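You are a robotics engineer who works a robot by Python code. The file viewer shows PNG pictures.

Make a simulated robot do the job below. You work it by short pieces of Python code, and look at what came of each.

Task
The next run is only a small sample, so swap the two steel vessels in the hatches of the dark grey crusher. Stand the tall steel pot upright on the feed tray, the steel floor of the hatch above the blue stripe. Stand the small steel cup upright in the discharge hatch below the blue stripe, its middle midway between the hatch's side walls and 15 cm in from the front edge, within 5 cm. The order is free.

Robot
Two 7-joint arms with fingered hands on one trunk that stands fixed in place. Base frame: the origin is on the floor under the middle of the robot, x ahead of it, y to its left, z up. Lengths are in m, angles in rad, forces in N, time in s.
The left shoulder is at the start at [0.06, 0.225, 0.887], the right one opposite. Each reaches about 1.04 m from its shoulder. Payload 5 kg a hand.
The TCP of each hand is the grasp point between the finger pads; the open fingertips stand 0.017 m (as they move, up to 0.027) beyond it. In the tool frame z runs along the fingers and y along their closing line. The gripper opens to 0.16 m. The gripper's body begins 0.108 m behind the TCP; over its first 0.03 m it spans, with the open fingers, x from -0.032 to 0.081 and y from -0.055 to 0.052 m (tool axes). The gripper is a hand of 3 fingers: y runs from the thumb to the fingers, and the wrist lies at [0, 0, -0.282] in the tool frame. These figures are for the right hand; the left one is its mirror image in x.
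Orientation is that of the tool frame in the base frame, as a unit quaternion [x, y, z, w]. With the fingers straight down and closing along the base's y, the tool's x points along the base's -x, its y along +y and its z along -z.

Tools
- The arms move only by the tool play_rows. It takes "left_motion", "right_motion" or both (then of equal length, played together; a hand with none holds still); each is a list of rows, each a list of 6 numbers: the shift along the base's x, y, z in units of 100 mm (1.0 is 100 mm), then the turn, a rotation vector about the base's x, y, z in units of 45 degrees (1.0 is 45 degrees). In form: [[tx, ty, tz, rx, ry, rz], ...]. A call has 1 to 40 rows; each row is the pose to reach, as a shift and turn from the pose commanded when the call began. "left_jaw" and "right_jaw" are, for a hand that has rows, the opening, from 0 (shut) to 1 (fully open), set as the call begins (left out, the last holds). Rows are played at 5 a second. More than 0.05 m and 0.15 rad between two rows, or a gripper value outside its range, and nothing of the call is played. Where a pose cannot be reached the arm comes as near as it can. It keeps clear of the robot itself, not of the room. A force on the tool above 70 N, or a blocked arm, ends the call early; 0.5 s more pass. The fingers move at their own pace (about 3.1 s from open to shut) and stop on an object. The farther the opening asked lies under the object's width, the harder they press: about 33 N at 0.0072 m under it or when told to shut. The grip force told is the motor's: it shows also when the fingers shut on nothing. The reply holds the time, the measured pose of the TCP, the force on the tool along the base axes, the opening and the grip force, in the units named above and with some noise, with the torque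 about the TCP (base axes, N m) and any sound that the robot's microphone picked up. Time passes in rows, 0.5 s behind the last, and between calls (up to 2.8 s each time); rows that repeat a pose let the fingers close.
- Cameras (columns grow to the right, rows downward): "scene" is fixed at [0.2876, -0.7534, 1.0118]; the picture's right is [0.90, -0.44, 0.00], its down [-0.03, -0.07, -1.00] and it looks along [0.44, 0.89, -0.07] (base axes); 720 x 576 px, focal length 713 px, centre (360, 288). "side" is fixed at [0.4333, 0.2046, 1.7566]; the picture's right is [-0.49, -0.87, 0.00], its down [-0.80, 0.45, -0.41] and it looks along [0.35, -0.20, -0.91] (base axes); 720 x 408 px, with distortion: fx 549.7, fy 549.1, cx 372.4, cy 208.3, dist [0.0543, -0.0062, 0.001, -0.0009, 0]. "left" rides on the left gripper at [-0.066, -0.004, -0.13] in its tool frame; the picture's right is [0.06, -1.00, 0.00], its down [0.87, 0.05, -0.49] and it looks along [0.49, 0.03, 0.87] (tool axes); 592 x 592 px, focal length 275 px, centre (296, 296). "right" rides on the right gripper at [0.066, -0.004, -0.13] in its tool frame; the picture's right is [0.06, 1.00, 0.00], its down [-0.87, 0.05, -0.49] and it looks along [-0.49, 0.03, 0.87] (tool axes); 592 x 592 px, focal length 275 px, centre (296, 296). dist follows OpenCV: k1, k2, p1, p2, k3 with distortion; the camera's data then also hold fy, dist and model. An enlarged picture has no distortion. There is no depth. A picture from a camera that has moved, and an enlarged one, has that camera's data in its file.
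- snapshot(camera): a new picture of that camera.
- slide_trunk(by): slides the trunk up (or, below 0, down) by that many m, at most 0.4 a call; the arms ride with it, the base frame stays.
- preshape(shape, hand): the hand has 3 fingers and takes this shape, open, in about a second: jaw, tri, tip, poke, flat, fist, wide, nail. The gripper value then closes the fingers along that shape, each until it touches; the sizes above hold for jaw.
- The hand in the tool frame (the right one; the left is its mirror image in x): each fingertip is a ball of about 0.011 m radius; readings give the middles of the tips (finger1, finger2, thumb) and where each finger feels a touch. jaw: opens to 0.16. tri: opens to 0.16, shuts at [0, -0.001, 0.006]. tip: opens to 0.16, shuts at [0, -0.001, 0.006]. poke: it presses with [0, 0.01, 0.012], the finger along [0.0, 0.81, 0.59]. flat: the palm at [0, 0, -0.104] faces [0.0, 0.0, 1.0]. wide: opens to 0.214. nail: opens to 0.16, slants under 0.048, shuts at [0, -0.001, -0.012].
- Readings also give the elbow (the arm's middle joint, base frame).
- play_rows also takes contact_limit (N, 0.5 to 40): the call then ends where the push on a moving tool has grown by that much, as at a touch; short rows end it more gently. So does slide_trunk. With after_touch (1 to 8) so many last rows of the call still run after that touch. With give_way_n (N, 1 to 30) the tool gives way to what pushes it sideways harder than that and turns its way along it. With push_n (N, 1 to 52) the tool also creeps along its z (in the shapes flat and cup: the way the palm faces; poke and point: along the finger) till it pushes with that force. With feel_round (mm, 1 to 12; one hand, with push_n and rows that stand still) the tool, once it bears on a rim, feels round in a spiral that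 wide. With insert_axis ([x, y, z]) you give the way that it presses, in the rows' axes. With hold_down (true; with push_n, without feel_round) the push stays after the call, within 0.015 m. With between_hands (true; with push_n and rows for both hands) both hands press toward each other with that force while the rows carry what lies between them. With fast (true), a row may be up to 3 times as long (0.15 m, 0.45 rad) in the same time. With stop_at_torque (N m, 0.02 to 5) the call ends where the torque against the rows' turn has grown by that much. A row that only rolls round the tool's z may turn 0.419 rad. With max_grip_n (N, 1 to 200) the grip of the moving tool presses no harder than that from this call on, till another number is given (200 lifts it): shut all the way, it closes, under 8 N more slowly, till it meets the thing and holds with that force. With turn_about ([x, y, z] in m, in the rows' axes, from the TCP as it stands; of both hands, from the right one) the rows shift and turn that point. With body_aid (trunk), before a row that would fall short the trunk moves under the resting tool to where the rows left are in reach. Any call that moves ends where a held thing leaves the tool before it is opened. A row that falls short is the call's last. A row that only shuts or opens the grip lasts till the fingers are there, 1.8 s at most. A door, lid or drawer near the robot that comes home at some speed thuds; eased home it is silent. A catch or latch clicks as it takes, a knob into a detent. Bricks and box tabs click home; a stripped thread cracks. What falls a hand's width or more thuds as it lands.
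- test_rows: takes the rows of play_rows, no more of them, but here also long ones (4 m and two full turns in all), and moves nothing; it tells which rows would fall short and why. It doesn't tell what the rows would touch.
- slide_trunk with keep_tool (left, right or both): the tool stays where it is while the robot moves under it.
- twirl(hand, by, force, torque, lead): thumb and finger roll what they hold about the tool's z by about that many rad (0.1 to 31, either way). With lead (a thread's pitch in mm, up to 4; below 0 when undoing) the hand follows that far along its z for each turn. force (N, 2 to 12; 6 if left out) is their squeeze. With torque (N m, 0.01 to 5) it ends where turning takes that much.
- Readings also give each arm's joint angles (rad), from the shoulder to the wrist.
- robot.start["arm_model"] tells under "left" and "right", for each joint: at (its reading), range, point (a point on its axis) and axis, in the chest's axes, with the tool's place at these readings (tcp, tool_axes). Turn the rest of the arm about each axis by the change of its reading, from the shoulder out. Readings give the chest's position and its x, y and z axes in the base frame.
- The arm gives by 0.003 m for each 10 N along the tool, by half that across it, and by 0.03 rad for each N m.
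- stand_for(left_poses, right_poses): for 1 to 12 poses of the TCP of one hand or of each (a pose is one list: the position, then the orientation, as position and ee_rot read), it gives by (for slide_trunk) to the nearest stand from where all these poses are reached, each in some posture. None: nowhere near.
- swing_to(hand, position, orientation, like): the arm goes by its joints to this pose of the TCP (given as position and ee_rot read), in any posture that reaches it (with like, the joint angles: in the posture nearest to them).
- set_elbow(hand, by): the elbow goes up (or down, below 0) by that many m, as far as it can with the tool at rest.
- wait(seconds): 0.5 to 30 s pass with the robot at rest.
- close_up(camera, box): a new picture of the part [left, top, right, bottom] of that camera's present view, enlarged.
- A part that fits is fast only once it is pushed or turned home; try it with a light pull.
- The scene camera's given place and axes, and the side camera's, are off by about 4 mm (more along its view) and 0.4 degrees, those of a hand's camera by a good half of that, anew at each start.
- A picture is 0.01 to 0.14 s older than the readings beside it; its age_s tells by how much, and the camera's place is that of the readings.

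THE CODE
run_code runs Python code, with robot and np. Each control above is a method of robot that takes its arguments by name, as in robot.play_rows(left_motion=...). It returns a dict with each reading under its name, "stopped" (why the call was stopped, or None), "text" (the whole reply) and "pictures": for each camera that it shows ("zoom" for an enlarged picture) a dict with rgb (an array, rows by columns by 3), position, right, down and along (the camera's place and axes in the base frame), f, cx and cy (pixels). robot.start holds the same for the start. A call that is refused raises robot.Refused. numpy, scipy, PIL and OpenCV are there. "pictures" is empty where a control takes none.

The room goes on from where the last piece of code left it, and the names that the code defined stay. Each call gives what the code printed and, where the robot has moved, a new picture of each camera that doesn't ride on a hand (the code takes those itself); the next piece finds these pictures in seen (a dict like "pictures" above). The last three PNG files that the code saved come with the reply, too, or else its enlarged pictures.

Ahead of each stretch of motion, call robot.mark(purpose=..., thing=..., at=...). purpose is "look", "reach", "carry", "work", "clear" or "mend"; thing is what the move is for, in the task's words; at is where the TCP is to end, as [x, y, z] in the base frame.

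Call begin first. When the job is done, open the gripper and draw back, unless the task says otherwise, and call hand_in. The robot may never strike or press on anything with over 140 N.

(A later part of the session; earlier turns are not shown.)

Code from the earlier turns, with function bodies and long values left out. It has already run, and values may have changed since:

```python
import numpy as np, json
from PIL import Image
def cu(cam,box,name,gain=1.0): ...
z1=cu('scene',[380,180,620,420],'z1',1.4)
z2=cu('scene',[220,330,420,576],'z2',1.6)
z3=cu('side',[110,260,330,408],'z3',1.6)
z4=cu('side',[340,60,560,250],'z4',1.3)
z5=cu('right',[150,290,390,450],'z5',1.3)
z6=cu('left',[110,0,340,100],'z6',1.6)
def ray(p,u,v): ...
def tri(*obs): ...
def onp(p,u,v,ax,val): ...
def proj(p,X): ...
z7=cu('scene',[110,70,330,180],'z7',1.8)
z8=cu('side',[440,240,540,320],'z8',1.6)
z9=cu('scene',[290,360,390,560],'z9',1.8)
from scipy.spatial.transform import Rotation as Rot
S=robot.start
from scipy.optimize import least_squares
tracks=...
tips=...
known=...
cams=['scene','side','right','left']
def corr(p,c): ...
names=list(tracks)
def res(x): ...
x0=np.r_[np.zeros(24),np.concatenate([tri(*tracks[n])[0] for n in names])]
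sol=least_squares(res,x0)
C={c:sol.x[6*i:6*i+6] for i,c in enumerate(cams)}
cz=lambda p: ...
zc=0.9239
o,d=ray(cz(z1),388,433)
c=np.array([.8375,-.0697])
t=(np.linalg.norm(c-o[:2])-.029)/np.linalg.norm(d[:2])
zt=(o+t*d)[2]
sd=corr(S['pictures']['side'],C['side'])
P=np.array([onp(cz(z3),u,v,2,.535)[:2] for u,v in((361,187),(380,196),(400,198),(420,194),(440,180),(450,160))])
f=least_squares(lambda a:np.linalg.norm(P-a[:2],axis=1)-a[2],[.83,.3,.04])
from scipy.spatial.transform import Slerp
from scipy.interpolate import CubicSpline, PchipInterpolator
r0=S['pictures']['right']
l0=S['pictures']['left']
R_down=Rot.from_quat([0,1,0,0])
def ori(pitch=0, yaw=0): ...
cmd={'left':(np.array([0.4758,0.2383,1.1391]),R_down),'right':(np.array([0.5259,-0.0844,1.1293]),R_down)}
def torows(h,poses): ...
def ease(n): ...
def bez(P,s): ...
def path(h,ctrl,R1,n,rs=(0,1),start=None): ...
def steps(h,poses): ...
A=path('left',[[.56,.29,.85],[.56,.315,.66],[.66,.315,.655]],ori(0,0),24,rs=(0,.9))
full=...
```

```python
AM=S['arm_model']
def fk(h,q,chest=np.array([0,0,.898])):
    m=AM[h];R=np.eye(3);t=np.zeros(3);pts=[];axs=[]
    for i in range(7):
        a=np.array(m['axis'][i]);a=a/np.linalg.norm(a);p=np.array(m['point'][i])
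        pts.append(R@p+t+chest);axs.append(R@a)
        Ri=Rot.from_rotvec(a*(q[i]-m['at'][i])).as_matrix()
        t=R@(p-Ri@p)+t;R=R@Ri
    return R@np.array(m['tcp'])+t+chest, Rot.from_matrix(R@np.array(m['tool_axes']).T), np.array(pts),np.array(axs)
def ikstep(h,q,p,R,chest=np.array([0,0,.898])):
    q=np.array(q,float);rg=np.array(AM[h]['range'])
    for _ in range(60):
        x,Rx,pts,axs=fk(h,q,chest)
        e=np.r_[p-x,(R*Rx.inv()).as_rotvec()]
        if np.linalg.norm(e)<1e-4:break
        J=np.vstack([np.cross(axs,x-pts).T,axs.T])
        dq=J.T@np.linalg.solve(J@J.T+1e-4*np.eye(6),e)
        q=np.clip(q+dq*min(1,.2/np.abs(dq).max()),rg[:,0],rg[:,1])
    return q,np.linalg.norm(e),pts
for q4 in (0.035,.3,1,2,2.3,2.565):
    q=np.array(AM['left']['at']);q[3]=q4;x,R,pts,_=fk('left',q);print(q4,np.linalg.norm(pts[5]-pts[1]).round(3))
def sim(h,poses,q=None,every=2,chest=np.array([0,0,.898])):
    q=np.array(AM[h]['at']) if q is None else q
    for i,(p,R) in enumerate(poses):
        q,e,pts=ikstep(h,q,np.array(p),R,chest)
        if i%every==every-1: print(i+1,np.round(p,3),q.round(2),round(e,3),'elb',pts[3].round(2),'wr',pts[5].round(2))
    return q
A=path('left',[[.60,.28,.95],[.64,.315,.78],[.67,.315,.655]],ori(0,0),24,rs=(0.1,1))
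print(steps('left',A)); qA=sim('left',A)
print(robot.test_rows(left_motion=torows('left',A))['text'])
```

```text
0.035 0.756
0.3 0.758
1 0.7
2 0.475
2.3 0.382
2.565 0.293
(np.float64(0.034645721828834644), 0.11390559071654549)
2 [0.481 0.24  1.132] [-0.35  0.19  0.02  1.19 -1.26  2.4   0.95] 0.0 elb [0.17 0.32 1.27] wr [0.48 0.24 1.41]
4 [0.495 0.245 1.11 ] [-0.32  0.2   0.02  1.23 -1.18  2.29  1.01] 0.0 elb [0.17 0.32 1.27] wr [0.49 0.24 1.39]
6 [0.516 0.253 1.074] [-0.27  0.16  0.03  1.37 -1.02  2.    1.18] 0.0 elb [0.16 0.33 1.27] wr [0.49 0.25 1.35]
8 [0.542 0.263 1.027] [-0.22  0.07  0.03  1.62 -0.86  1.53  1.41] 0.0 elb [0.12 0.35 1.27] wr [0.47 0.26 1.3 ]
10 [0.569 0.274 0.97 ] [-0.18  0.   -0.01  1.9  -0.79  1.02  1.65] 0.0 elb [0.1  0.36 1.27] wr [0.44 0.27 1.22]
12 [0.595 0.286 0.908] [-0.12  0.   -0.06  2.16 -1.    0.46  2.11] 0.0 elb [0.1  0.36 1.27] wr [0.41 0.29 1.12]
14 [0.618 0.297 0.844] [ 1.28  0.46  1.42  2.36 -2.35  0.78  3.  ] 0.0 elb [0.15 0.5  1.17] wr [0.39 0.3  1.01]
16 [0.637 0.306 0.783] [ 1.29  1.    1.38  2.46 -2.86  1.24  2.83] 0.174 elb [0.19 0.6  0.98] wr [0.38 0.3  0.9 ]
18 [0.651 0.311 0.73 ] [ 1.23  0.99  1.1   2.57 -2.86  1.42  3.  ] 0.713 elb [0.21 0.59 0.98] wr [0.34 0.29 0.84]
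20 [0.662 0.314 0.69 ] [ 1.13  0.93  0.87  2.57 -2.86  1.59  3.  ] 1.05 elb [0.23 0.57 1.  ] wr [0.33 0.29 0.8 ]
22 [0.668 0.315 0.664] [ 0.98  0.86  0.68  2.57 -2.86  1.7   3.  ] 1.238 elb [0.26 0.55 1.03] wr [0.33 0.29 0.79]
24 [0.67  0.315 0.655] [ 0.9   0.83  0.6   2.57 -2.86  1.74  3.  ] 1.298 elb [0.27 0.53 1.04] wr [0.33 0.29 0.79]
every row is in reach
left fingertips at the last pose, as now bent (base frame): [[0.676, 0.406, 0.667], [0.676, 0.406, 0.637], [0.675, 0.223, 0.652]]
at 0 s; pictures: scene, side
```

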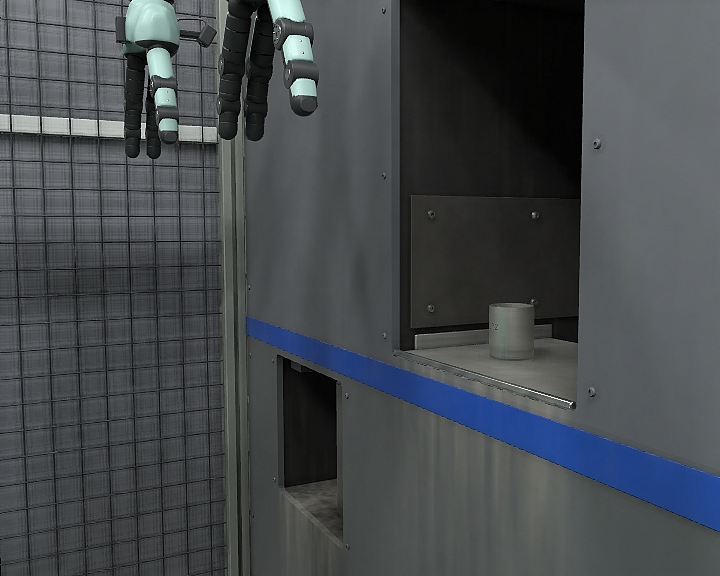

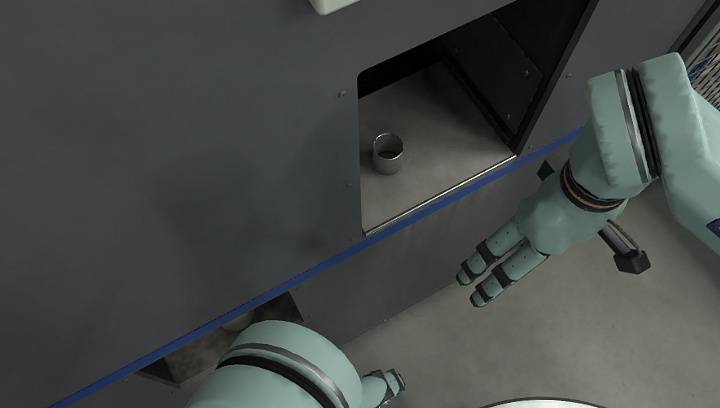

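```python
def sols(h,p,R,n=60,chest=np.array([0,0,.898])):
    rg=np.array(AM[h]['range']);rs=np.random.RandomState(0);out=[]
    for _ in range(n):
        q=rg[:,0]+rs.rand(7)*(rg[:,1]-rg[:,0]); q[0]*=.6;q[2]*=.7
        q,e,pts=ikstep(h,q,np.array(p),R,chest)
        if e<1e-3: out.append((q,pts[3]))
    out.sort(key=lambda a:(np.sign(a[0][5]),-a[1][2]))
    return out
for name,p,R in (('pre',[.67,.315,.655],ori()),('tray',[.89,-.18,.99],ori(0,-10)),('cup',[.837,-.07,.9],ori(20,0)),('put',[.881,.335,.575],ori(20,0))):
    print(name)
    for q,el in sols('left',p,R,40)[::2]: print('  ',q.round(2),el.round(2))
chain=A[2::3]+[(np.array(p),R) for p,R in (([.825,.315,.655],ori()),([.65,.315,.668],ori()),([.645,.2,.74],ori(0,-3)),([.645,.05,.87],ori(0,-7)),([.65,-.12,.99],ori(0,-10)),([.89,-.18,.99],ori(0,-10)),([.74,-.15,.99],ori(0,-10)),([.74,-.07,.94],ori(20,0)),([.837,-.07,.90],ori(20,0)),([.66,-.07,.94],ori(20,0)),([.65,.15,.75],ori(20,0)),([.66,.335,.62],ori(20,0)),([.881,.335,.575],ori(20,0)))]
print(robot.test_rows(left_motion=torows('left',chain))['text'])
```

```text
pre
   [-0.06  1.2  -0.57  2.2   0.72 -2.34  2.58] [0.45 0.26 1.  ]
   [ 0.83  1.12  0.38  2.2  -0.06 -1.79  1.42] [0.33 0.53 0.93]
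   [ 0.96  1.18  0.53  2.2  -0.15 -1.67  1.24] [0.3  0.55 0.9 ]
   [-0.53  1.73 -1.1   2.2   1.14 -2.18 -3.  ] [0.42 0.04 0.87]
   [-2.06 -1.25 -2.49  2.2  -0.23 -1.55  1.08] [0.27 0.57 0.87]
   [-1.86 -1.44 -2.27  2.2  -0.35 -1.31  0.74] [0.2  0.59 0.79]
   [-1.84 -1.47 -2.25  2.2  -0.36 -1.27  0.7 ] [0.2  0.59 0.78]
   [ 1.36  1.55  0.96  2.2  -0.39 -1.19  0.57] [0.18 0.58 0.75]
   [ 0.05  1.15 -0.45  2.2   2.07  2.3  -2.4 ] [0.44 0.3  1.01]
   [ 0.43  1.06 -0.04  2.2   1.98  2.08 -2.65] [0.39 0.43 0.99]
   [-0.53  1.72 -1.09  2.2   2.73  2.19 -1.42] [0.42 0.04 0.88]
tray
   [ 2.25 -1.13  2.55  1.22  0.9  -0.62  1.31] [0.31 0.01 1.12]
   [ 2.15 -1.22  2.31  1.22  0.86 -0.51  1.51] [ 0.29 -0.03  1.11]
   [ 2.08 -1.3   2.13  1.22  0.78 -0.42  1.71] [ 0.28 -0.05  1.09]
   [ 2.05 -1.35  2.03  1.22  0.7  -0.37  1.86] [ 0.27 -0.07  1.07]
   [-0.23  1.17  0.7   1.22  0.73 -1.1   0.61] [0.42 0.16 1.05]
   [-0.17  1.23  0.86  1.22  0.68 -1.15  0.51] [0.44 0.17 1.03]
   [-0.14  1.26  0.93  1.22  0.66 -1.17  0.47] [0.44 0.18 1.02]
   [-0.07  1.37  1.16  1.22  0.57 -1.22  0.31] [0.45 0.19 0.97]
   [-1.09  1.9  -2.03  1.22 -0.57 -0.43 -2.2 ] [ 0.27 -0.12  0.9 ]
   [-0.67  1.06 -0.15  1.22 -2.67  0.81 -2.51] [0.35 0.07 1.12]
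   [-0.93  1.16 -0.68  1.22 -2.55  0.58 -2.06] [ 0.31 -0.    1.12]
   [ 2.07 -1.32  2.08  1.22 -2.6   0.4  -1.57] [ 0.28 -0.06  1.08]
   [ 2.02 -1.42  1.9   1.22 -2.74  0.32 -1.21] [ 0.27 -0.08  1.06]
   [-1.15  1.65 -1.61  1.22  2.86  0.27 -0.12] [ 0.26 -0.12  0.98]
cup
   [-0.95  0.98 -0.64  1.53  1.27 -0.46  0.95] [0.28 0.04 1.17]
   [-0.34  0.89  0.32  1.53  1.26 -1.05  0.68] [0.37 0.18 1.14]
   [-1.16  1.2  -1.09  1.53  0.71 -0.13  1.67] [ 0.24 -0.05  1.13]
   [-1.19  1.25 -1.17  1.53  0.14 -0.1   2.3 ] [ 0.24 -0.06  1.12]
   [-0.12  1.    0.69  1.53  1.21 -1.27  0.58] [0.41 0.23 1.1 ]
   [-0.04  1.07  0.85  1.53  1.18 -1.37  0.53] [0.42 0.24 1.07]
   [ 0.07  1.21  1.11  1.53  1.11 -1.54  0.44] [0.44 0.26 1.01]
   [ 0.15  1.46  1.43  1.53  0.97 -1.74  0.26] [0.46 0.26 0.92]
   [-1.13  2.01 -2.15  1.53 -0.77 -0.96 -1.7 ] [ 0.25 -0.13  0.86]
   [ 0.15  1.71  1.72  1.53  0.78 -1.86  0.05] [0.46 0.23 0.84]
   [-1.08  1.08 -0.89  1.53 -2.12  0.28 -2.13] [ 0.26 -0.01  1.16]
   [ 1.98 -1.2   2.05  1.53 -2.5   0.13 -1.53] [ 0.24 -0.05  1.13]
   [-1.18  1.24 -1.14  1.53 -2.86  0.11 -1.11] [ 0.24 -0.06  1.12]
   [-1.2   1.28 -1.21  1.53  2.86  0.1  -0.5 ] [ 0.23 -0.07  1.11]
   [-0.11  1.    0.71  1.53 -2.65  1.28  3.  ] [0.41 0.23 1.09]
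   [0.16 1.61 1.6  1.53 2.86 1.82 2.15] [0.46 0.24 0.87]
put
   [ 0.13  1.19 -0.28  1.49 -0.   -0.95  1.85] [0.44 0.32 0.98]
   [ 0.48  1.18  0.25  1.49 -0.02 -0.84  1.3 ] [0.41 0.42 0.94]
   [ 0.72  1.29  0.64  1.49  0.01 -0.77  0.84] [0.37 0.48 0.89]
   [ 0.77  1.33  0.73  1.49  0.03 -0.75  0.72] [0.36 0.49 0.87]
   [-0.41  1.95 -1.58  1.49  0.31 -1.15 -3.  ] [0.42 0.07 0.79]
   [-0.41  2.03 -1.67  1.49  0.34 -1.15 -2.9 ] [0.41 0.06 0.77]
   [ 0.98  1.63  1.2   1.49  0.19 -0.71  0.01] [0.31 0.5  0.75]
   [ 0.02  1.23 -0.45  1.49  2.63  0.99 -1.65] [0.45 0.28 0.98]
   [ 0.22  1.17 -0.14  1.49  2.64  0.92 -1.93] [0.43 0.35 0.98]
   [ 0.57  1.21  0.39  1.49  2.7   0.81 -2.42] [0.4  0.45 0.93]
left hand would fall short: row 17 (row 17: the arm would meet the other arm; short by 0.01 m and 0.0 rad; another posture of the arm reaches the last pose; with body_aid the robot looks for a place from which the rows are in reach)
left fingertips at the last pose, as now bent (base frame): [[0.892, 0.426, 0.584], [0.881, 0.426, 0.556], [0.886, 0.243, 0.571]]
at 0 s; pictures: scene, side
```

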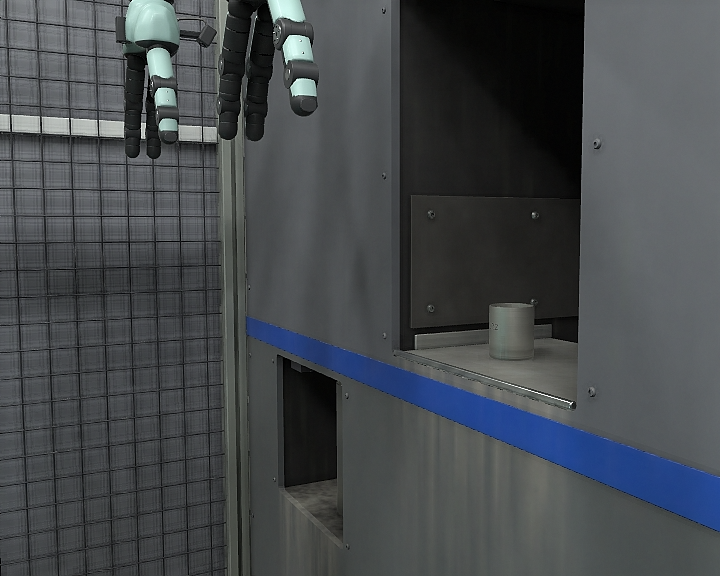

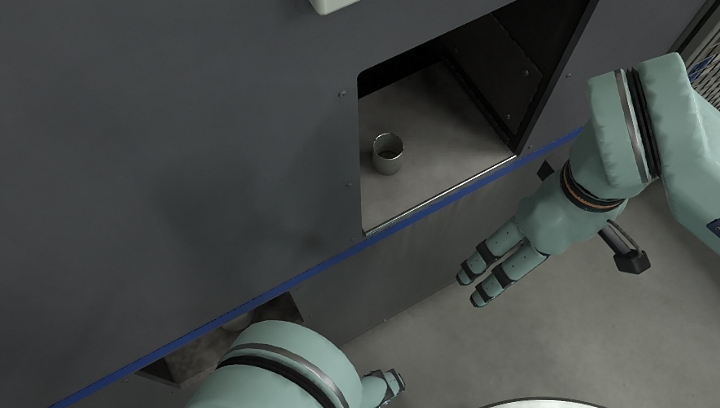

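```python
N=12
q0=np.array(AM['left']['at']); qg,e,_=ikstep('left',[.35,1.07,-.12,2.2,.3,-2.1,2.0],np.array([.67,.315,.655]),ori()); print(qg.round(2),e)
ctrl=[cmd['left'][0],[.60,.28,.95],[.65,.315,.78],[.67,.315,.655]]
def cost(x):
    Q=np.vstack([q0,x.reshape(-1,7),qg]);r=[np.diff(Q,2,axis=0).ravel()*3,np.diff(Q,axis=0).ravel()*.7]
    T=[]
    for i,q in enumerate(Q):
        p,R,pts,_=fk('left',q);T.append(p)
        r.append([max(0,p[0]-(.62+.05*(i/N)**4))*60*(i<N),max(0,q[3]-2.42)*30,max(0,pts[3][1]-.46)*20])
    T=np.array(T);r.append(np.diff(T,2,axis=0).ravel()*40);r.append(np.diff(T,axis=0).ravel()*15)
    return np.concatenate(r)
x0=np.linspace(q0,qg,N+1)[1:-1].ravel()
so=least_squares(cost,x0,max_nfev=40)
Q=np.vstack([q0,so.x.reshape(-1,7),qg])
for q in Q:
    p,R,pts,_=fk('left',q); print(q.round(2),p.round(3),R.apply([0,0,1]).round(2),R.apply([0,1,0]).round(2),pts[3].round(2))
```

```text
[ 0.36  1.06 -0.11  2.2   0.31 -2.13  2.  ] 2.3662254145091586e-07
[-0.37  0.18  0.02  1.17 -1.29  2.45  0.92] [0.476 0.238 1.139] [ 0. -0. -1.] [ 0.  1. -0.] [0.16 0.32 1.27]
[-0.34  0.13  0.05  1.37 -1.15  2.11  1.01] [0.494 0.245 1.097] [ 0.09  0.06 -0.99] [0.16 0.98 0.08] [0.15 0.33 1.27]
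[-0.3   0.07  0.05  1.56 -1.01  1.77  1.1 ] [0.512 0.252 1.055] [ 0.19  0.07 -0.98] [0.26 0.96 0.12] [0.12 0.34 1.27]
[-0.24  0.01  0.04  1.75 -0.89  1.42  1.19] [0.531 0.259 1.014] [ 0.31  0.04 -0.95] [0.31 0.94 0.14] [0.1  0.35 1.27]
[-0.17 -0.03  0.02  1.92 -0.77  1.07  1.28] [0.549 0.265 0.972] [ 0.42 -0.02 -0.91] [0.31 0.94 0.13] [0.09 0.36 1.27]
[-0.09 -0.04 -0.01  2.07 -0.66  0.71  1.37] [0.566 0.271 0.931] [ 0.53 -0.07 -0.84] [0.29 0.95 0.1 ] [0.08 0.36 1.27]
[-0.01 -0.01 -0.04  2.2  -0.55  0.33  1.46] [0.583 0.278 0.89 ] [ 0.63 -0.12 -0.76] [0.26 0.97 0.05] [0.09 0.36 1.27]
[ 0.07  0.07 -0.07  2.31 -0.44 -0.06  1.55] [0.6   0.284 0.849] [ 0.72 -0.16 -0.67] [ 0.21  0.98 -0.  ] [0.12 0.37 1.26]
[ 0.15  0.19 -0.1   2.38 -0.32 -0.46  1.64] [0.615 0.29  0.809] [ 0.81 -0.16 -0.57] [ 0.16  0.99 -0.06] [0.17 0.38 1.25]
[ 0.21  0.37 -0.11  2.42 -0.19 -0.87  1.73] [0.63  0.297 0.77 ] [ 0.88 -0.15 -0.46] [ 0.11  0.99 -0.11] [0.23 0.39 1.22]
[ 0.27  0.58 -0.12  2.41 -0.04 -1.29  1.82] [0.643 0.303 0.731] [ 0.94 -0.11 -0.33] [ 0.07  0.99 -0.12] [0.3  0.4  1.17]
[ 0.32  0.81 -0.12  2.35  0.13 -1.71  1.91] [0.657 0.309 0.693] [ 0.98 -0.05 -0.19] [ 0.03  0.99 -0.09] [0.36 0.41 1.09]
[ 0.36  1.06 -0.11  2.2   0.31 -2.13  2.  ] [0.67  0.315 0.655] [ 1.  0. -0.] [-0.  1.  0.] [0.4  0.41 1.  ]
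at 0 s; pictures: none, as the robot has not moved
```

```python
cs=CubicSpline(np.linspace(0,1,N+1),Q)
n=26
A=[fk('left',cs(e))[:2] for e in ease(n)]
A[-1]=(np.array([.67,.315,.655]),ori())
B=path('right',[[.50,-.42,1.15]],R_down,n)
print(steps('left',A),steps('right',B))
t=robot.test_rows(left_motion=torows('left',A),right_motion=torows('right',B))['text'];print(t)
def play(L=None,Rr=None,**kw):
    a={}
    if L is not None:a['left_motion']=torows('left',L)
    if Rr is not None:a['right_motion']=torows('right',Rr)
    o=robot.play_rows(**a,**kw)
    for h,P in(('left',L),('right',Rr)):
        if P is not None:
            cmd[h]=(np.array(P[-1][0]),P[-1][1]) if not o['stopped'] else (np.array(o[h+'_position']),Rot.from_quat(o[h+'_ee_rot']))
    print(o['text'])
    return o
def snap(cam,name,gain=1.3):
    p=robot.snapshot(camera=cam)['pictures'][cam];p['cam']=cam
    Image.fromarray(np.clip((p['rgb']/255.)**(1/gain)*255,0,255).astype(np.uint8)).save(name+'.png');return p
if 'short' not in t:
    robot.mark(purpose='reach',thing='tall steel pot',at=[.825,.315,.655])
    o=play(A,B,left_jaw=.82)
    p1=snap('left','p1')
```

```text
(np.float64(0.0323833035753553), 0.11109878422284833) (np.float64(0.020324523517801587), 0.0)
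every row is in reach
left fingertips at the last pose, as now bent (base frame): [[0.676, 0.406, 0.667], [0.676, 0.406, 0.637], [0.675, 0.223, 0.652]]
right fingertips at the last pose, as now bent (base frame): [[0.484, -0.33, 1.142], [0.514, -0.33, 1.142], [0.499, -0.512, 1.143]]
clock: 6.6
left_position: [0.6703, 0.3143, 0.6511]
left_ee_rot: [0.0, 0.707, 0.002, 0.707]
left_ft_force: [0.3, 0.8, -0.8]
left_ft_torque: [-0.02, -0.01, 0.0]
left_opening: 0.129
left_finger_force: 0.1
left_shape: jaw
left_fingertips: [[-0.0152, 0.0758, 0.0061], [0.0155, 0.0756, 0.0061], [0.0, -0.0777, 0.0047]]
left_joint angles: [0.517, 1.068, 0.047, 2.19, 0.185, -2.032, 1.805]
left_elbow: [0.3831, 0.453, 0.9761]
right_position: [0.4993, -0.4191, 1.153]
right_ee_rot: [0.0, 1.0, 0.001, 0.001]
right_ft_force: [-0.1, 0.6, 1.6]
right_ft_torque: [-0.01, -0.01, -0.02]
right_opening: 0.1601
right_finger_force: 0.1
right_shape: jaw
right_fingertips: [[0.0151, 0.0897, 0.0064], [-0.0146, 0.0895, 0.0062], [0.0002, -0.0922, 0.0052]]
right_joint angles: [-0.206, 0.283, -0.33, 0.808, -1.426, 2.691, -2.951]
right_elbow: [0.2054, -0.3379, 1.2458]
left joints allow a turn about the tool's z of: [6.283, -3.316]
right joints allow a turn about the tool's z of: [6.283, 0.0]
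trunk travel left (down, up): [-0.275, 0.315]
chest position: [-0.0009, -0.0001, 0.8924]
chest axes: [[1.0, 0.0, -0.0001], [0.0, 1.0, 0.0], [0.0001, 0.0, 1.0]]
at 7 s; pictures: scene, side, p1.png
```

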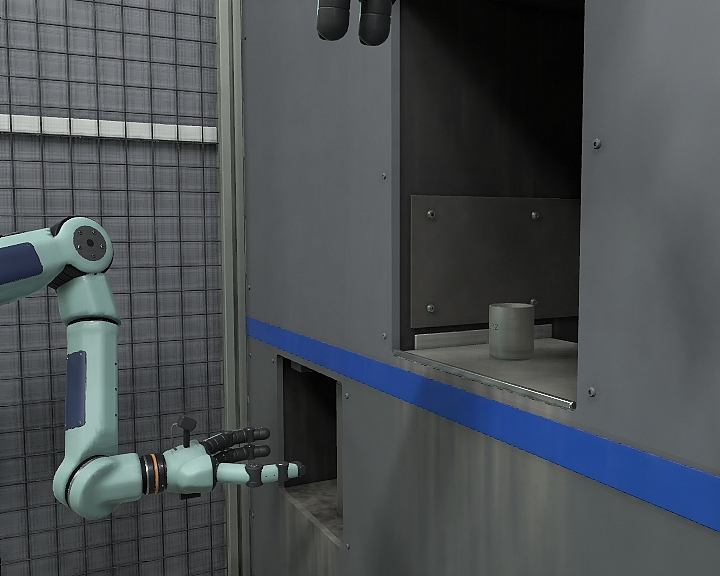

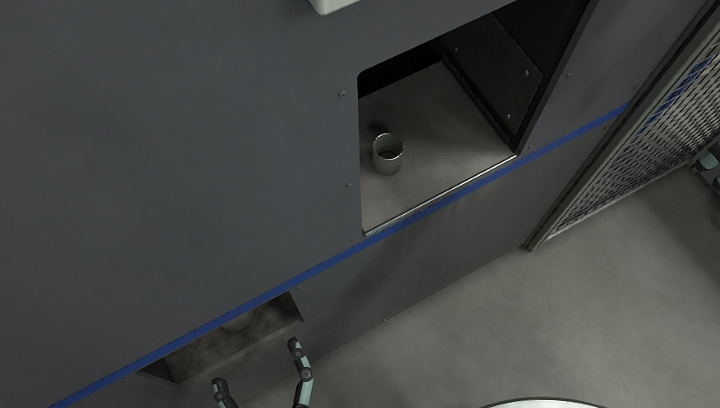

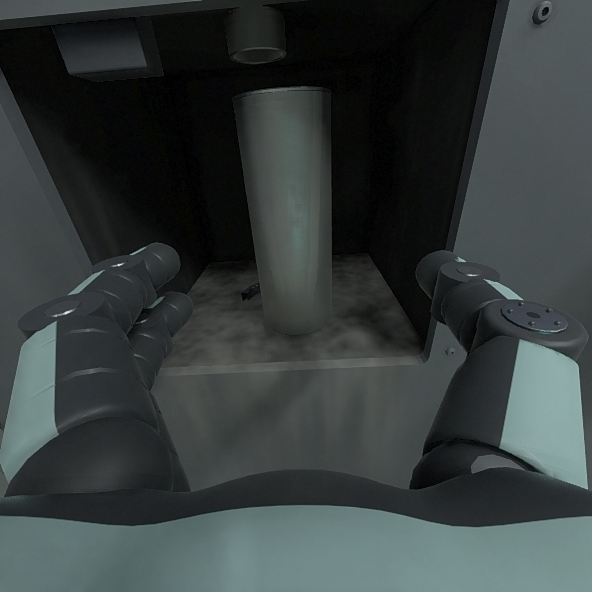

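```python
y1=cu('left',[200,0,360,160],'y1',1.8)
y2=cu('left',[190,230,390,400],'y2',1.8)
y3=cu('left',[220,265,280,325],'y3',2.2)
for y in (y1,y2,y3): y['cam']='left'
```

```text
y1 (592, 592, 3) {'position': array([0.5404, 0.3098, 0.7162]), 'right': array([ 3.000e-04, -9.979e-01, -6.330e-02]), 'down': array([-0.4908,  0.0551, -0.8694]), 'along': array([ 0.8712,  0.0313, -0.4899]), 'f': 1017.2, 'cx': 355.2, 'cy': 1095.2, 'age_s': 0.077}
y2 (592, 592, 3) {'position': array([0.5404, 0.3098, 0.7162]), 'right': array([ 3.000e-04, -9.979e-01, -6.330e-02]), 'down': array([-0.4908,  0.0551, -0.8694]), 'along': array([ 0.8712,  0.0313, -0.4899]), 'f': 813.8, 'cx': 313.8, 'cy': 239.8, 'age_s': 0.077}
y3 (592, 592, 3) {'position': array([0.5404, 0.3098, 0.7162]), 'right': array([ 3.000e-04, -9.979e-01, -6.330e-02]), 'down': array([-0.4908,  0.0551, -0.8694]), 'along': array([ 0.8712,  0.0313, -0.4899]), 'f': 2712.6, 'cx': 749.9, 'cy': 305.9, 'age_s': 0.077}
at 7 s; pictures: y1.png, y2.png, y3.png
```

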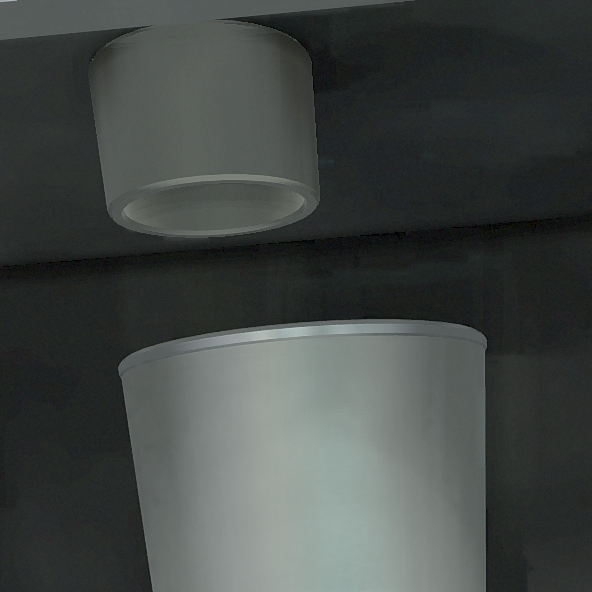

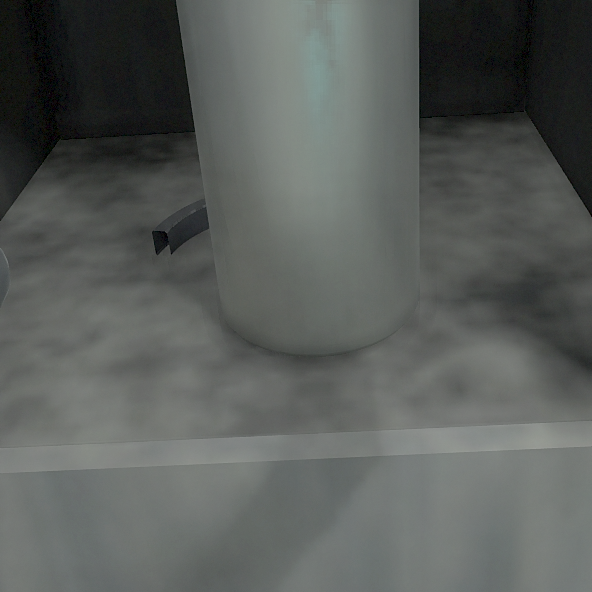

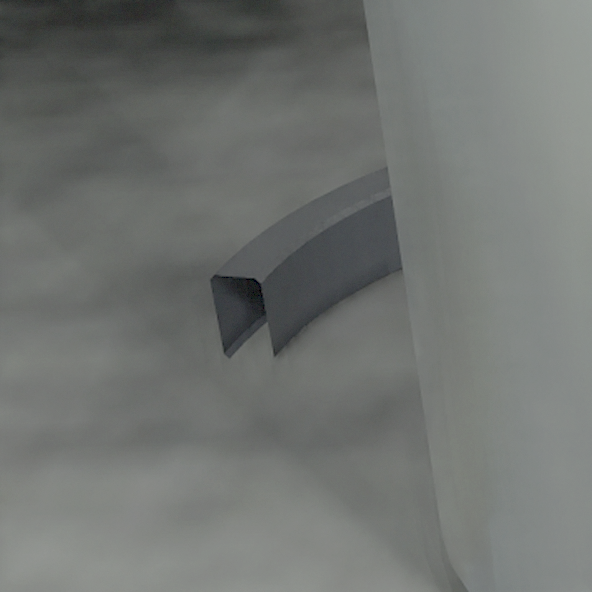

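```python
print('sill inner',[onp(y2,u,v,2,.535) for u,v in((0,448),(591,421))],'outer',[onp(y2,u,v,2,.535) for u,v in((0,473),(591,447))])
print('back',[onp(y2,u,v,2,.535) for u,v in((60,139),(525,112))])
print('stop',[onp(y3,u,v,2,.535) for u,v in((275,356),(228,357),(400,270))], onp(y3,262,282,0,onp(y3,275,356,2,.535)[0]))
P=np.array([onp(y2,u,v,2,.535)[:2] for u,v in((222,315),(240,337),(275,351),(315,355),(360,348),(395,331),(415,305))]);print(P)
f=least_squares(lambda a:np.linalg.norm(P-a[:2],axis=1)-a[2],[.83,.3,.04]);print(f.x,f.fun.round(4))
print('sides',onp(y1,122,378,0,.82),onp(y1,485,352,0,.82),onp(y2,178,0,0,.82),onp(y2,419,0,0,.82))
print('top front',onp(y1,300,323,0,.782))
print('spout',onp(y1,108,214,0,.881),onp(y1,320,197,0,.881),onp(y1,213,175,0,.856),onp(y1,213,237,0,.906))
print('hatch top edge',onp(y1,0,40,0,.746),onp(y1,400,2,0,.746))
print('lamp',onp(p1,68,73,0,.77),onp(p1,146,67,0,.77))
```

```text
sill inner [array([0.7368, 0.4231, 0.535 ]), array([0.7362, 0.2336, 0.535 ])] outer [array([0.7256, 0.4193, 0.535 ]), array([0.7249, 0.237 , 0.535 ])]
back [array([1.0063, 0.4776, 0.535 ]), array([1.0051, 0.194 , 0.535 ])]
stop [array([0.8561, 0.3856, 0.535 ]), array([0.8565, 0.3921, 0.535 ]), array([0.8786, 0.3712, 0.535 ])] [0.8561 0.3856 0.5464]
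[[0.8061 0.3577]
 [0.7908 0.3494]
 [0.781  0.3357]
 [0.7774 0.3209]
 [0.7802 0.3044]
 [0.7895 0.2908]
 [0.8061 0.2816]]
[0.81692928 0.31955094 0.03960056] [ 0.0001  0.0001 -0.0002 -0.      0.0001  0.0001 -0.0001]
sides [0.82   0.3606 0.7478] [0.82   0.2788 0.7474] [0.82   0.3598 0.6548] [0.82   0.2784 0.6496]
top front [0.782  0.3183 0.7499]
spout [0.881  0.3692 0.7894] [0.881  0.3143 0.7893] [0.856  0.3388 0.7895] [0.906  0.3452 0.788 ]
hatch top edge [0.746  0.3579 0.7809] [0.746  0.2992 0.7811]
lamp [0.77   0.4571 0.7647] [0.77   0.4049 0.7644]
at 7 s; pictures: none, as the robot has not moved
```

```python
y4=cu('left',[510,0,570,60],'y4',1.5); y5=cu('left',[400,320,480,400],'y5',1.5)
y6=cu('scene',[150,400,330,520],'y6',1.5)
y4['cam']='left';y5['cam']='left';y6['cam']='scene'
Rl=Rot.from_quat(o['left_ee_rot'])
tp=[np.array(o['left_position'])+Rl.apply(t) for t in o['left_fingertips']]
print([np.round(proj(cz(y6),X),1) for X in tp],[np.round(proj(p1,X),1) for X in tp])
for n_ in('lUR','lLR'):
    X=sol.x[24+3*names.index(n_):][:3];print(n_,np.round(proj(y4,X),1),np.round(proj(y5,X),1))
```

```text
y4 (592, 592, 3) {'position': array([0.5404, 0.3098, 0.7162]), 'right': array([ 3.000e-04, -9.979e-01, -6.330e-02]), 'down': array([-0.4908,  0.0551, -0.8694]), 'along': array([ 0.8712,  0.0313, -0.4899]), 'f': 2712.6, 'cx': -2111.5, 'cy': 2920.5, 'age_s': 0.077}
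y5 (592, 592, 3) {'position': array([0.5404, 0.3098, 0.7162]), 'right': array([ 3.000e-04, -9.979e-01, -6.330e-02]), 'down': array([-0.4908,  0.0551, -0.8694]), 'along': array([ 0.8712,  0.0313, -0.4899]), 'f': 2034.4, 'cx': -769.6, 'cy': -177.6, 'age_s': 0.077}
y6 (576, 720, 3) {'position': array([ 0.2876, -0.7534,  1.0118]), 'right': array([ 0.8963, -0.4433,  0.    ]), 'down': array([-0.0326, -0.0659, -0.9973]), 'along': array([ 0.4421,  0.8939, -0.0735]), 'f': 2853.8, 'cx': 840.0, 'cy': -400.0, 'age_s': 0.079}
[array([457.7, 191.6]), array([458.9, 261.9]), array([586.7, 333.7])] [array([150.3, 260. ]), array([167.5, 309.1]), array([440.2, 270.9])]
lUR [ 543.9 -158.2] [ 1221.9 -2486.5]
lLR [-484.2 3439.9] [450.8 211.9]
at 7 s; pictures: y4.png, y5.png, y6.png
```

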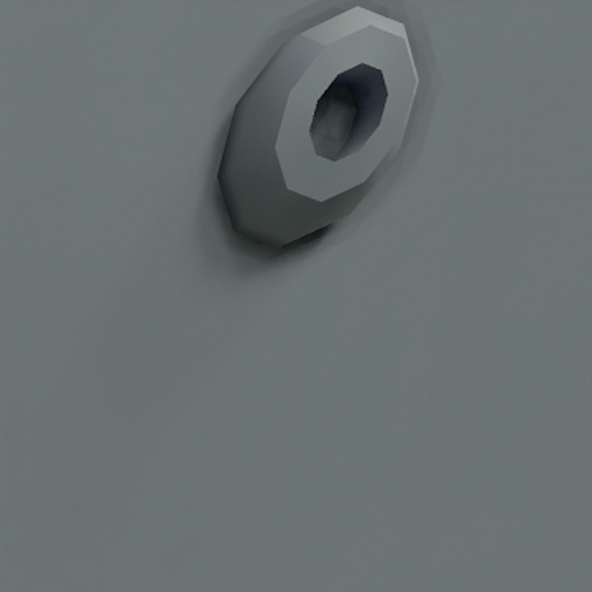

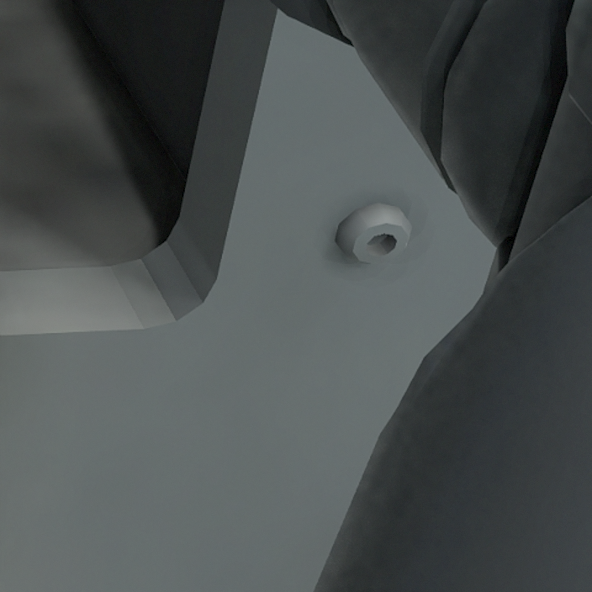

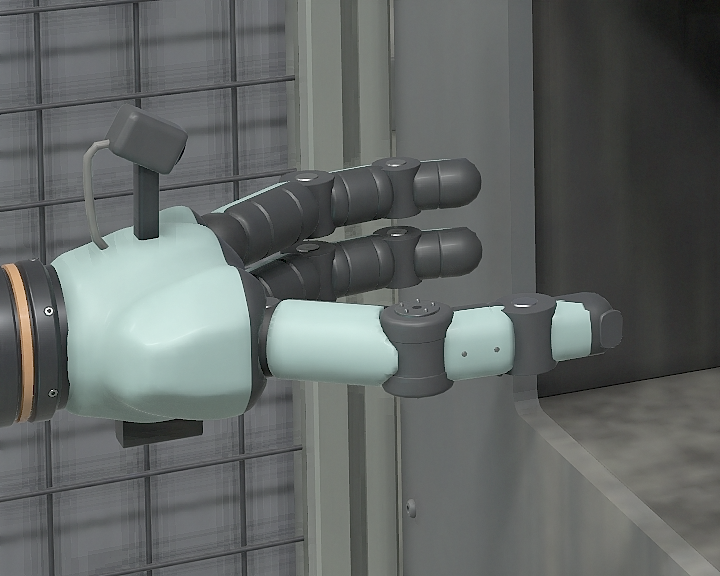

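```python
for x_ in (.72,.724,.728): print(x_,onp(y4,348,112,0,x_),onp(y5,381,243,0,x_))
# bolt spacing known: 0.2274 vertical, same y
oa,da=ray(y4,348,112);ob,db=ray(y5,381,243)
for x_ in np.arange(.716,.734,.002):
    a=onp(y4,348,112,0,x_);b=onp(y5,381,243,0,x_);print(round(x_,3),(a-b).round(4))
print('sill',[onp(y5,u,v,0,.728) for u,v in((0,334),(145,328),(216,282),(277,10))])
```

```text
0.72 [0.72   0.1887 0.7621] [0.72   0.1881 0.5516]
0.724 [0.724  0.186  0.7632] [0.724  0.1854 0.548 ]
0.728 [0.728  0.1833 0.7642] [0.728  0.1827 0.5443]
0.716 [0.     0.0006 0.2058]
0.718 [0.     0.0005 0.2081]
0.72 [0.     0.0006 0.2105]
0.722 [0.     0.0006 0.2128]
0.724 [0.     0.0006 0.2152]
0.726 [0.     0.0006 0.2176]
0.728 [0.     0.0006 0.2199]
0.73 [0.     0.0006 0.2222]
0.732 [0.     0.0006 0.2246]
0.734 [0.     0.0006 0.2269]
sill [array([0.728 , 0.2264, 0.5325]), array([0.728 , 0.2088, 0.5323]), array([0.728 , 0.2013, 0.5393]), array([0.728 , 0.2015, 0.5793])]
at 7 s; pictures: none, as the robot has not moved
```

```python
robot.mark(purpose='reach',thing='tall steel pot',at=[.83,.32,.655])
A2=path('left',[[.75,.3205,.655],[.83,.3205,.655]],ori(),11)
print(steps('left',A2))
o=play(A2)
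p2=snap('left','p2')
```

```text
(np.float64(0.02278820846837352), 0.0)
clock: 9.2
left_position: [0.8298, 0.3206, 0.6525]
left_ee_rot: [0.002, 0.707, 0.002, 0.707]
left_ft_force: [0.1, 0.1, -0.4]
left_ft_torque: [-0.02, 0.0, 0.01]
left_opening: 0.129
left_finger_force: 0.1
left_shape: jaw
left_fingertips: [[-0.0152, 0.0758, 0.0061], [0.0155, 0.0756, 0.0061], [0.0, -0.0777, 0.0047]]
left_joint angles: [0.309, 1.129, -0.038, 1.726, 0.124, -1.562, 1.805]
left_elbow: [0.4214, 0.3786, 0.9759]
right_position: [0.4994, -0.419, 1.153]
right_ee_rot: [0.0, 1.0, 0.001, 0.001]
right_ft_force: [0.0, 0.6, 0.2]
right_ft_torque: [0.01, -0.02, -0.01]
right_opening: 0.1601
right_finger_force: 0.0
right_shape: jaw
right_fingertips: [[0.0151, 0.0897, 0.0064], [-0.0146, 0.0895, 0.0062], [0.0002, -0.0922, 0.0052]]
right_joint angles: [-0.208, 0.286, -0.337, 0.798, -1.438, 2.709, -2.971]
right_elbow: [0.2106, -0.3344, 1.2459]
left joints allow a turn about the tool's z of: [6.109, -3.316]
trunk travel left (down, up): [-0.275, 0.315]
chest position: [0.0005, -0.0, 0.8904]
chest axes: [[1.0, 0.0, -0.0001], [0.0, 1.0, 0.0], [0.0001, 0.0, 1.0]]
at 9 s; pictures: scene, side, p2.png
```

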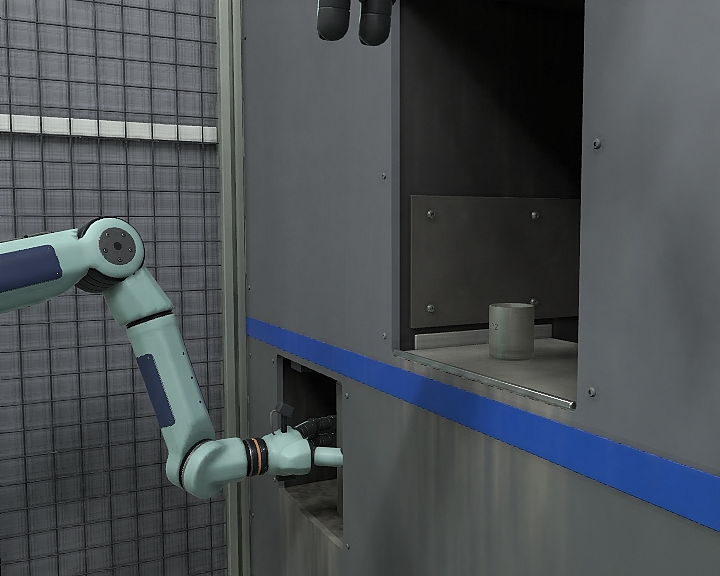

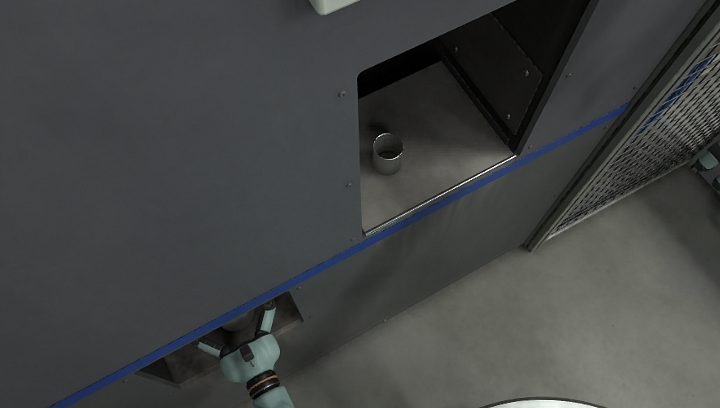

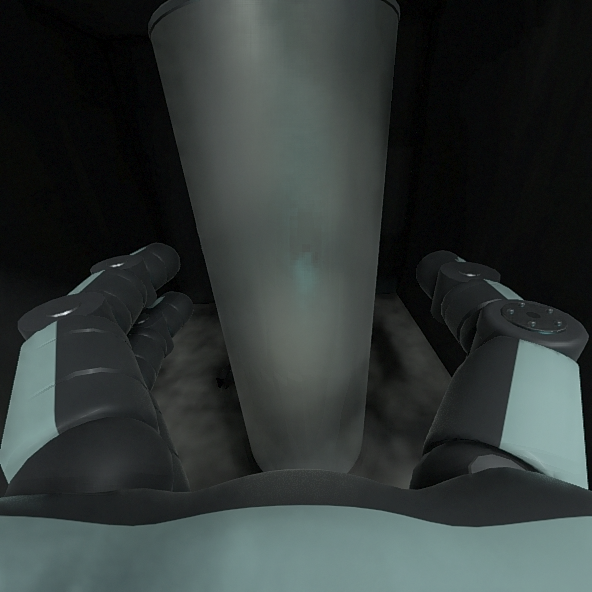

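```python
def cyl(obs):
    # obs: (pic,u,v,side) side +1 = left outline (larger y)
    def r_(a):
        out=[]
        for p,u,v,s in obs:
            o_,d=ray(p,u,v);d2=d[:2]/np.linalg.norm(d[:2]);nrm=np.array([-d2[1],d2[0]])
            out.append((o_[:2]-a[:2])@nrm-s*a[2])
        return np.array(out)
    f=least_squares(r_,[.83,.32,.04]);return f.x.round(4),f.fun.round(4)
print(cyl([(y1,122,378,1),(y1,485,352,-1),(y2,178,0,1),(y2,419,0,-1),(p2,152,42,1),(p2,398,25,-1),(p2,210,280,1),(p2,376,280,-1),(p2,243,420,1),(p2,364,420,-1)]))
```

```text
(array([0.8333, 0.3209, 0.0422]), array([-0.0007, -0.0011, -0.0016, -0.0014,  0.0006,  0.0009,  0.0006,
        0.0009,  0.0012,  0.0008]))
at 9 s; pictures: none, as the robot has not moved
```

```python
G=[(np.array([.834,.3208,.655]),ori())]*7
o=play(G,left_jaw=0.0)
p3=snap('left','p3')
```

```text
clock: 11.1
left_position: [0.8335, 0.3202, 0.6529]
left_ee_rot: [0.001, 0.707, 0.002, 0.707]
left_ft_force: [0.5, 2.2, 0.8]
left_mean force: [0.1, -0.03, -0.05]
left_ft_torque: [-0.02, 0.0, 0.02]
left_opening: 0.0908
left_finger_force: 0.1
left_shape: jaw
left_fingertips: [[-0.0156, 0.0529, 0.006], [0.0149, 0.0529, 0.0059], [0.0004, -0.0593, 0.0048]]
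left_touch: [[-0.0152, 0.0441, 0.0024], [0.0151, 0.0436, 0.0028], -]
left_joint angles: [0.305, 1.133, -0.038, 1.712, 0.122, -1.548, 1.801]
left_elbow: [0.4234, 0.3799, 0.9746]
right_position: [0.4994, -0.4189, 1.153]
right_ee_rot: [0.0, 1.0, 0.001, 0.001]
right_ft_force: [0.7, 0.2, 0.2]
right_mean force: [-0.1, -0.04, 0.03]
right_ft_torque: [0.01, 0.03, -0.02]
right_opening: 0.1601
right_finger_force: 0.0
right_shape: jaw
right_fingertips: [[0.0151, 0.0897, 0.0064], [-0.0146, 0.0895, 0.0062], [0.0002, -0.0922, 0.0052]]
right_joint angles: [-0.208, 0.286, -0.337, 0.798, -1.438, 2.709, -2.971]
right_elbow: [0.2106, -0.3344, 1.2459]
left joints allow a turn about the tool's z of: [6.109, -3.316]
trunk travel left (down, up): [-0.275, 0.315]
chest position: [0.0005, -0.0, 0.8904]
chest axes: [[1.0, 0.0001, -0.0001], [-0.0001, 1.0, -0.0001], [0.0001, 0.0001, 1.0]]
at 11 s; pictures: scene, side, p3.png
```

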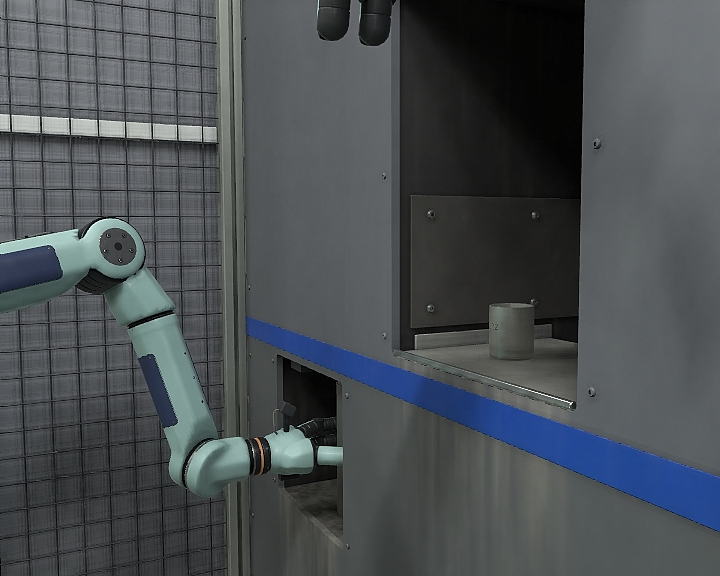

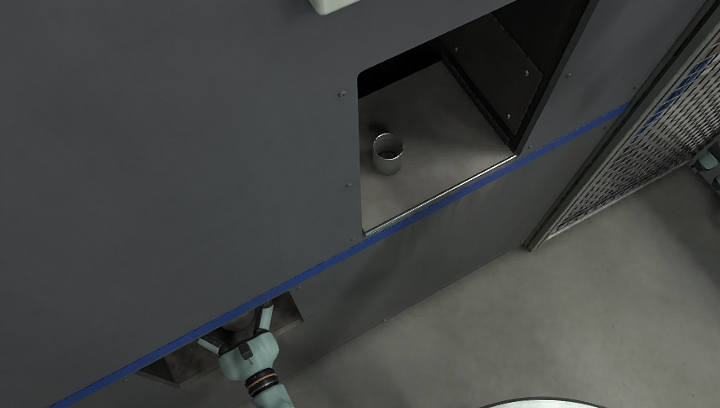

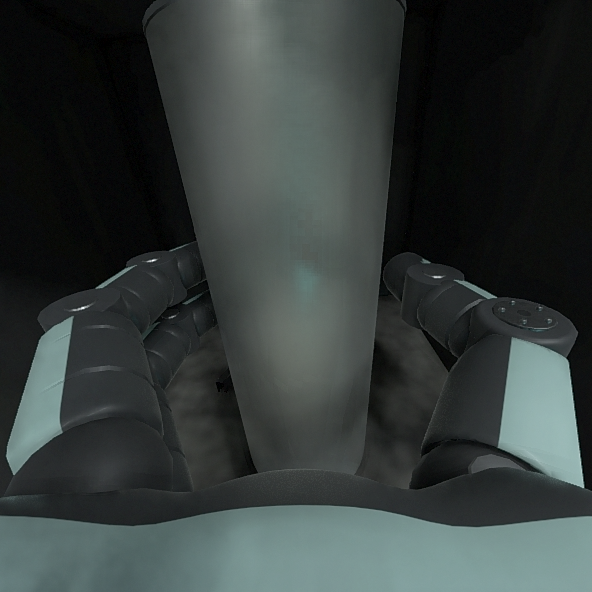

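```python
o=robot.wait(seconds=1.0);print(o['text'])
p3=snap('left','p3')
```

```text
clock: 12.8
left_position: [0.8353, 0.3207, 0.6532]
left_ee_rot: [0.002, 0.707, 0.001, 0.707]
left_ft_force: [2.2, -0.3, 0.3]
left_mean force: [1.41, -0.56, -0.14]
left_ft_torque: [0.0, 0.01, 0.01]
left_opening: 0.0746
left_finger_force: 33.1
left_shape: jaw
left_fingertips: [[-0.0149, 0.0508, 0.0055], [0.0155, 0.0508, 0.0059], [-0.0002, -0.0458, 0.0041]]
left_touch: [[-0.0149, 0.0434, 0.0031], [0.0152, 0.0434, 0.0031], [-0.0002, -0.0379, 0.0046]]
left_joint angles: [0.304, 1.134, -0.038, 1.709, 0.12, -1.546, 1.803]
left_elbow: [0.4225, 0.38, 0.9739]
right_position: [0.4994, -0.4192, 1.1529]
right_ee_rot: [0.0, 1.0, 0.001, 0.001]
right_ft_force: [0.2, -0.1, -0.4]
right_mean force: [0.22, 0.11, 0.38]
right_ft_torque: [-0.01, 0.04, 0.02]
right_opening: 0.1601
right_finger_force: 0.0
right_shape: jaw
right_fingertips: [[0.0151, 0.0897, 0.0064], [-0.0146, 0.0895, 0.0062], [0.0002, -0.0922, 0.0052]]
right_joint angles: [-0.208, 0.286, -0.337, 0.798, -1.438, 2.709, -2.971]
right_elbow: [0.2106, -0.3344, 1.2459]
trunk travel left (down, up): [-0.275, 0.315]
chest position: [0.0006, -0.0, 0.8904]
chest axes: [[1.0, -0.0002, -0.0002], [0.0002, 1.0, 0.0], [0.0002, 0.0, 1.0]]
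at 13 s; pictures: scene, side, p3.png
```

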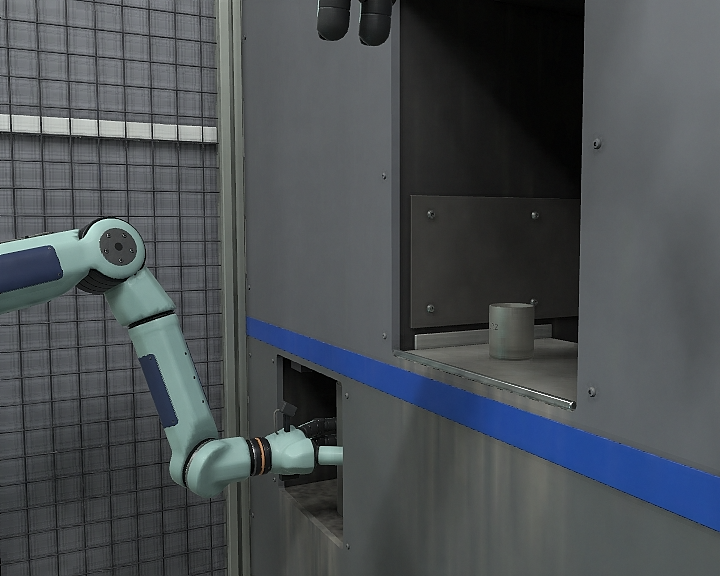

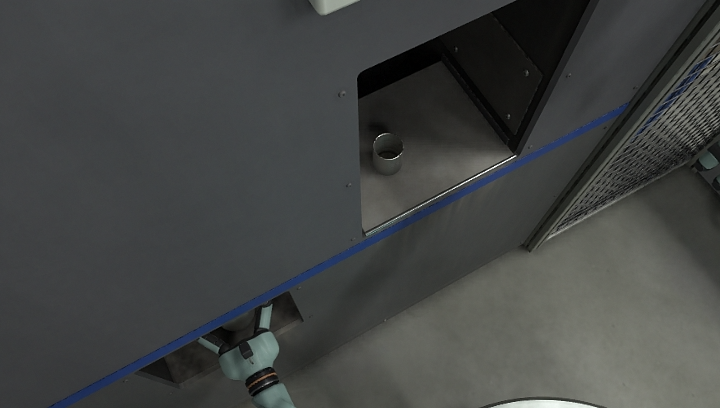

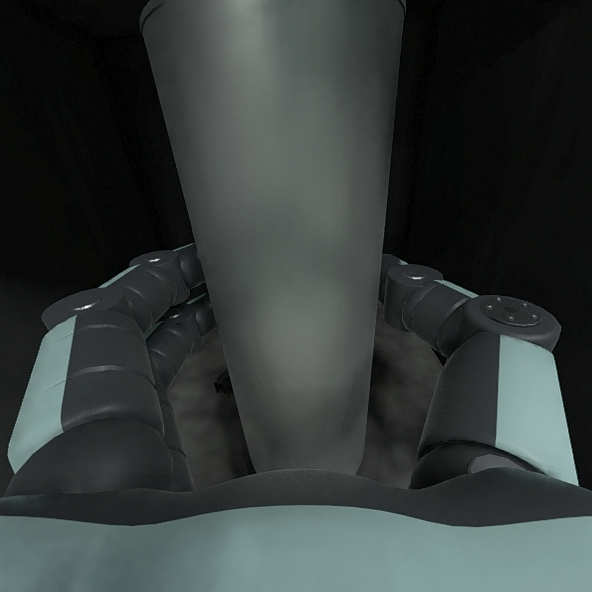

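```python
robot.mark(purpose='carry',thing='tall steel pot',at=[.89,-.185,.985])
o=play(path('left',[[.832,.3208,.669]],ori(),4))
p4=snap('left','p4')
w1=cu('scene',[270,350,390,550],'w1',1.8)
```

```text
clock: 14.0
left_position: [0.8305, 0.3197, 0.6661]
left_ee_rot: [0.002, 0.707, 0.001, 0.707]
left_ft_force: [0.1, 0.1, -8.5]
left_ft_torque: [-0.01, -0.06, -0.02]
left_opening: 0.0735
left_finger_force: 32.9
left_shape: jaw
left_fingertips: [[-0.0156, 0.0506, 0.0061], [0.0147, 0.0494, 0.0064], [0.0001, -0.0459, 0.0037]]
left_touch: [[-0.0144, 0.0424, 0.0031], [0.0153, 0.0432, 0.0029], [0.0005, -0.0376, 0.0041]]
left_joint angles: [0.295, 1.108, -0.047, 1.738, 0.129, -1.552, 1.808]
left_elbow: [0.4198, 0.3793, 0.9867]
right_position: [0.4997, -0.4189, 1.1529]
right_ee_rot: [0.0, 1.0, 0.0, 0.001]
right_ft_force: [0.3, 0.1, -1.1]
right_ft_torque: [-0.02, 0.0, 0.02]
right_opening: 0.1601
right_finger_force: 0.1
right_shape: jaw
right_fingertips: [[0.0151, 0.0897, 0.0064], [-0.0146, 0.0895, 0.0062], [0.0002, -0.0922, 0.0052]]
right_joint angles: [-0.202, 0.279, -0.325, 0.819, -1.414, 2.676, -2.934]
right_elbow: [0.2055, -0.3391, 1.2474]
left joints allow a turn about the tool's z of: [6.283, -3.316]
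trunk travel left (down, up): [-0.275, 0.315]
chest position: [-0.0, 0.001, 0.894]
chest axes: [[1.0, 0.0002, -0.0005], [-0.0002, 1.0, -0.0001], [0.0005, 0.0001, 1.0]]
w1 (576, 720, 3) {'position': array([ 0.2876, -0.7534,  1.0118]), 'right': array([ 0.8963, -0.4433,  0.    ]), 'down': array([-0.0326, -0.0659, -0.9973]), 'along': array([ 0.4421,  0.8939, -0.0735]), 'f': 2054.7, 'cx': 446.4, 'cy': -178.6, 'age_s': 0.089}
at 14 s; pictures: scene, side, p4.png, w1.png
```

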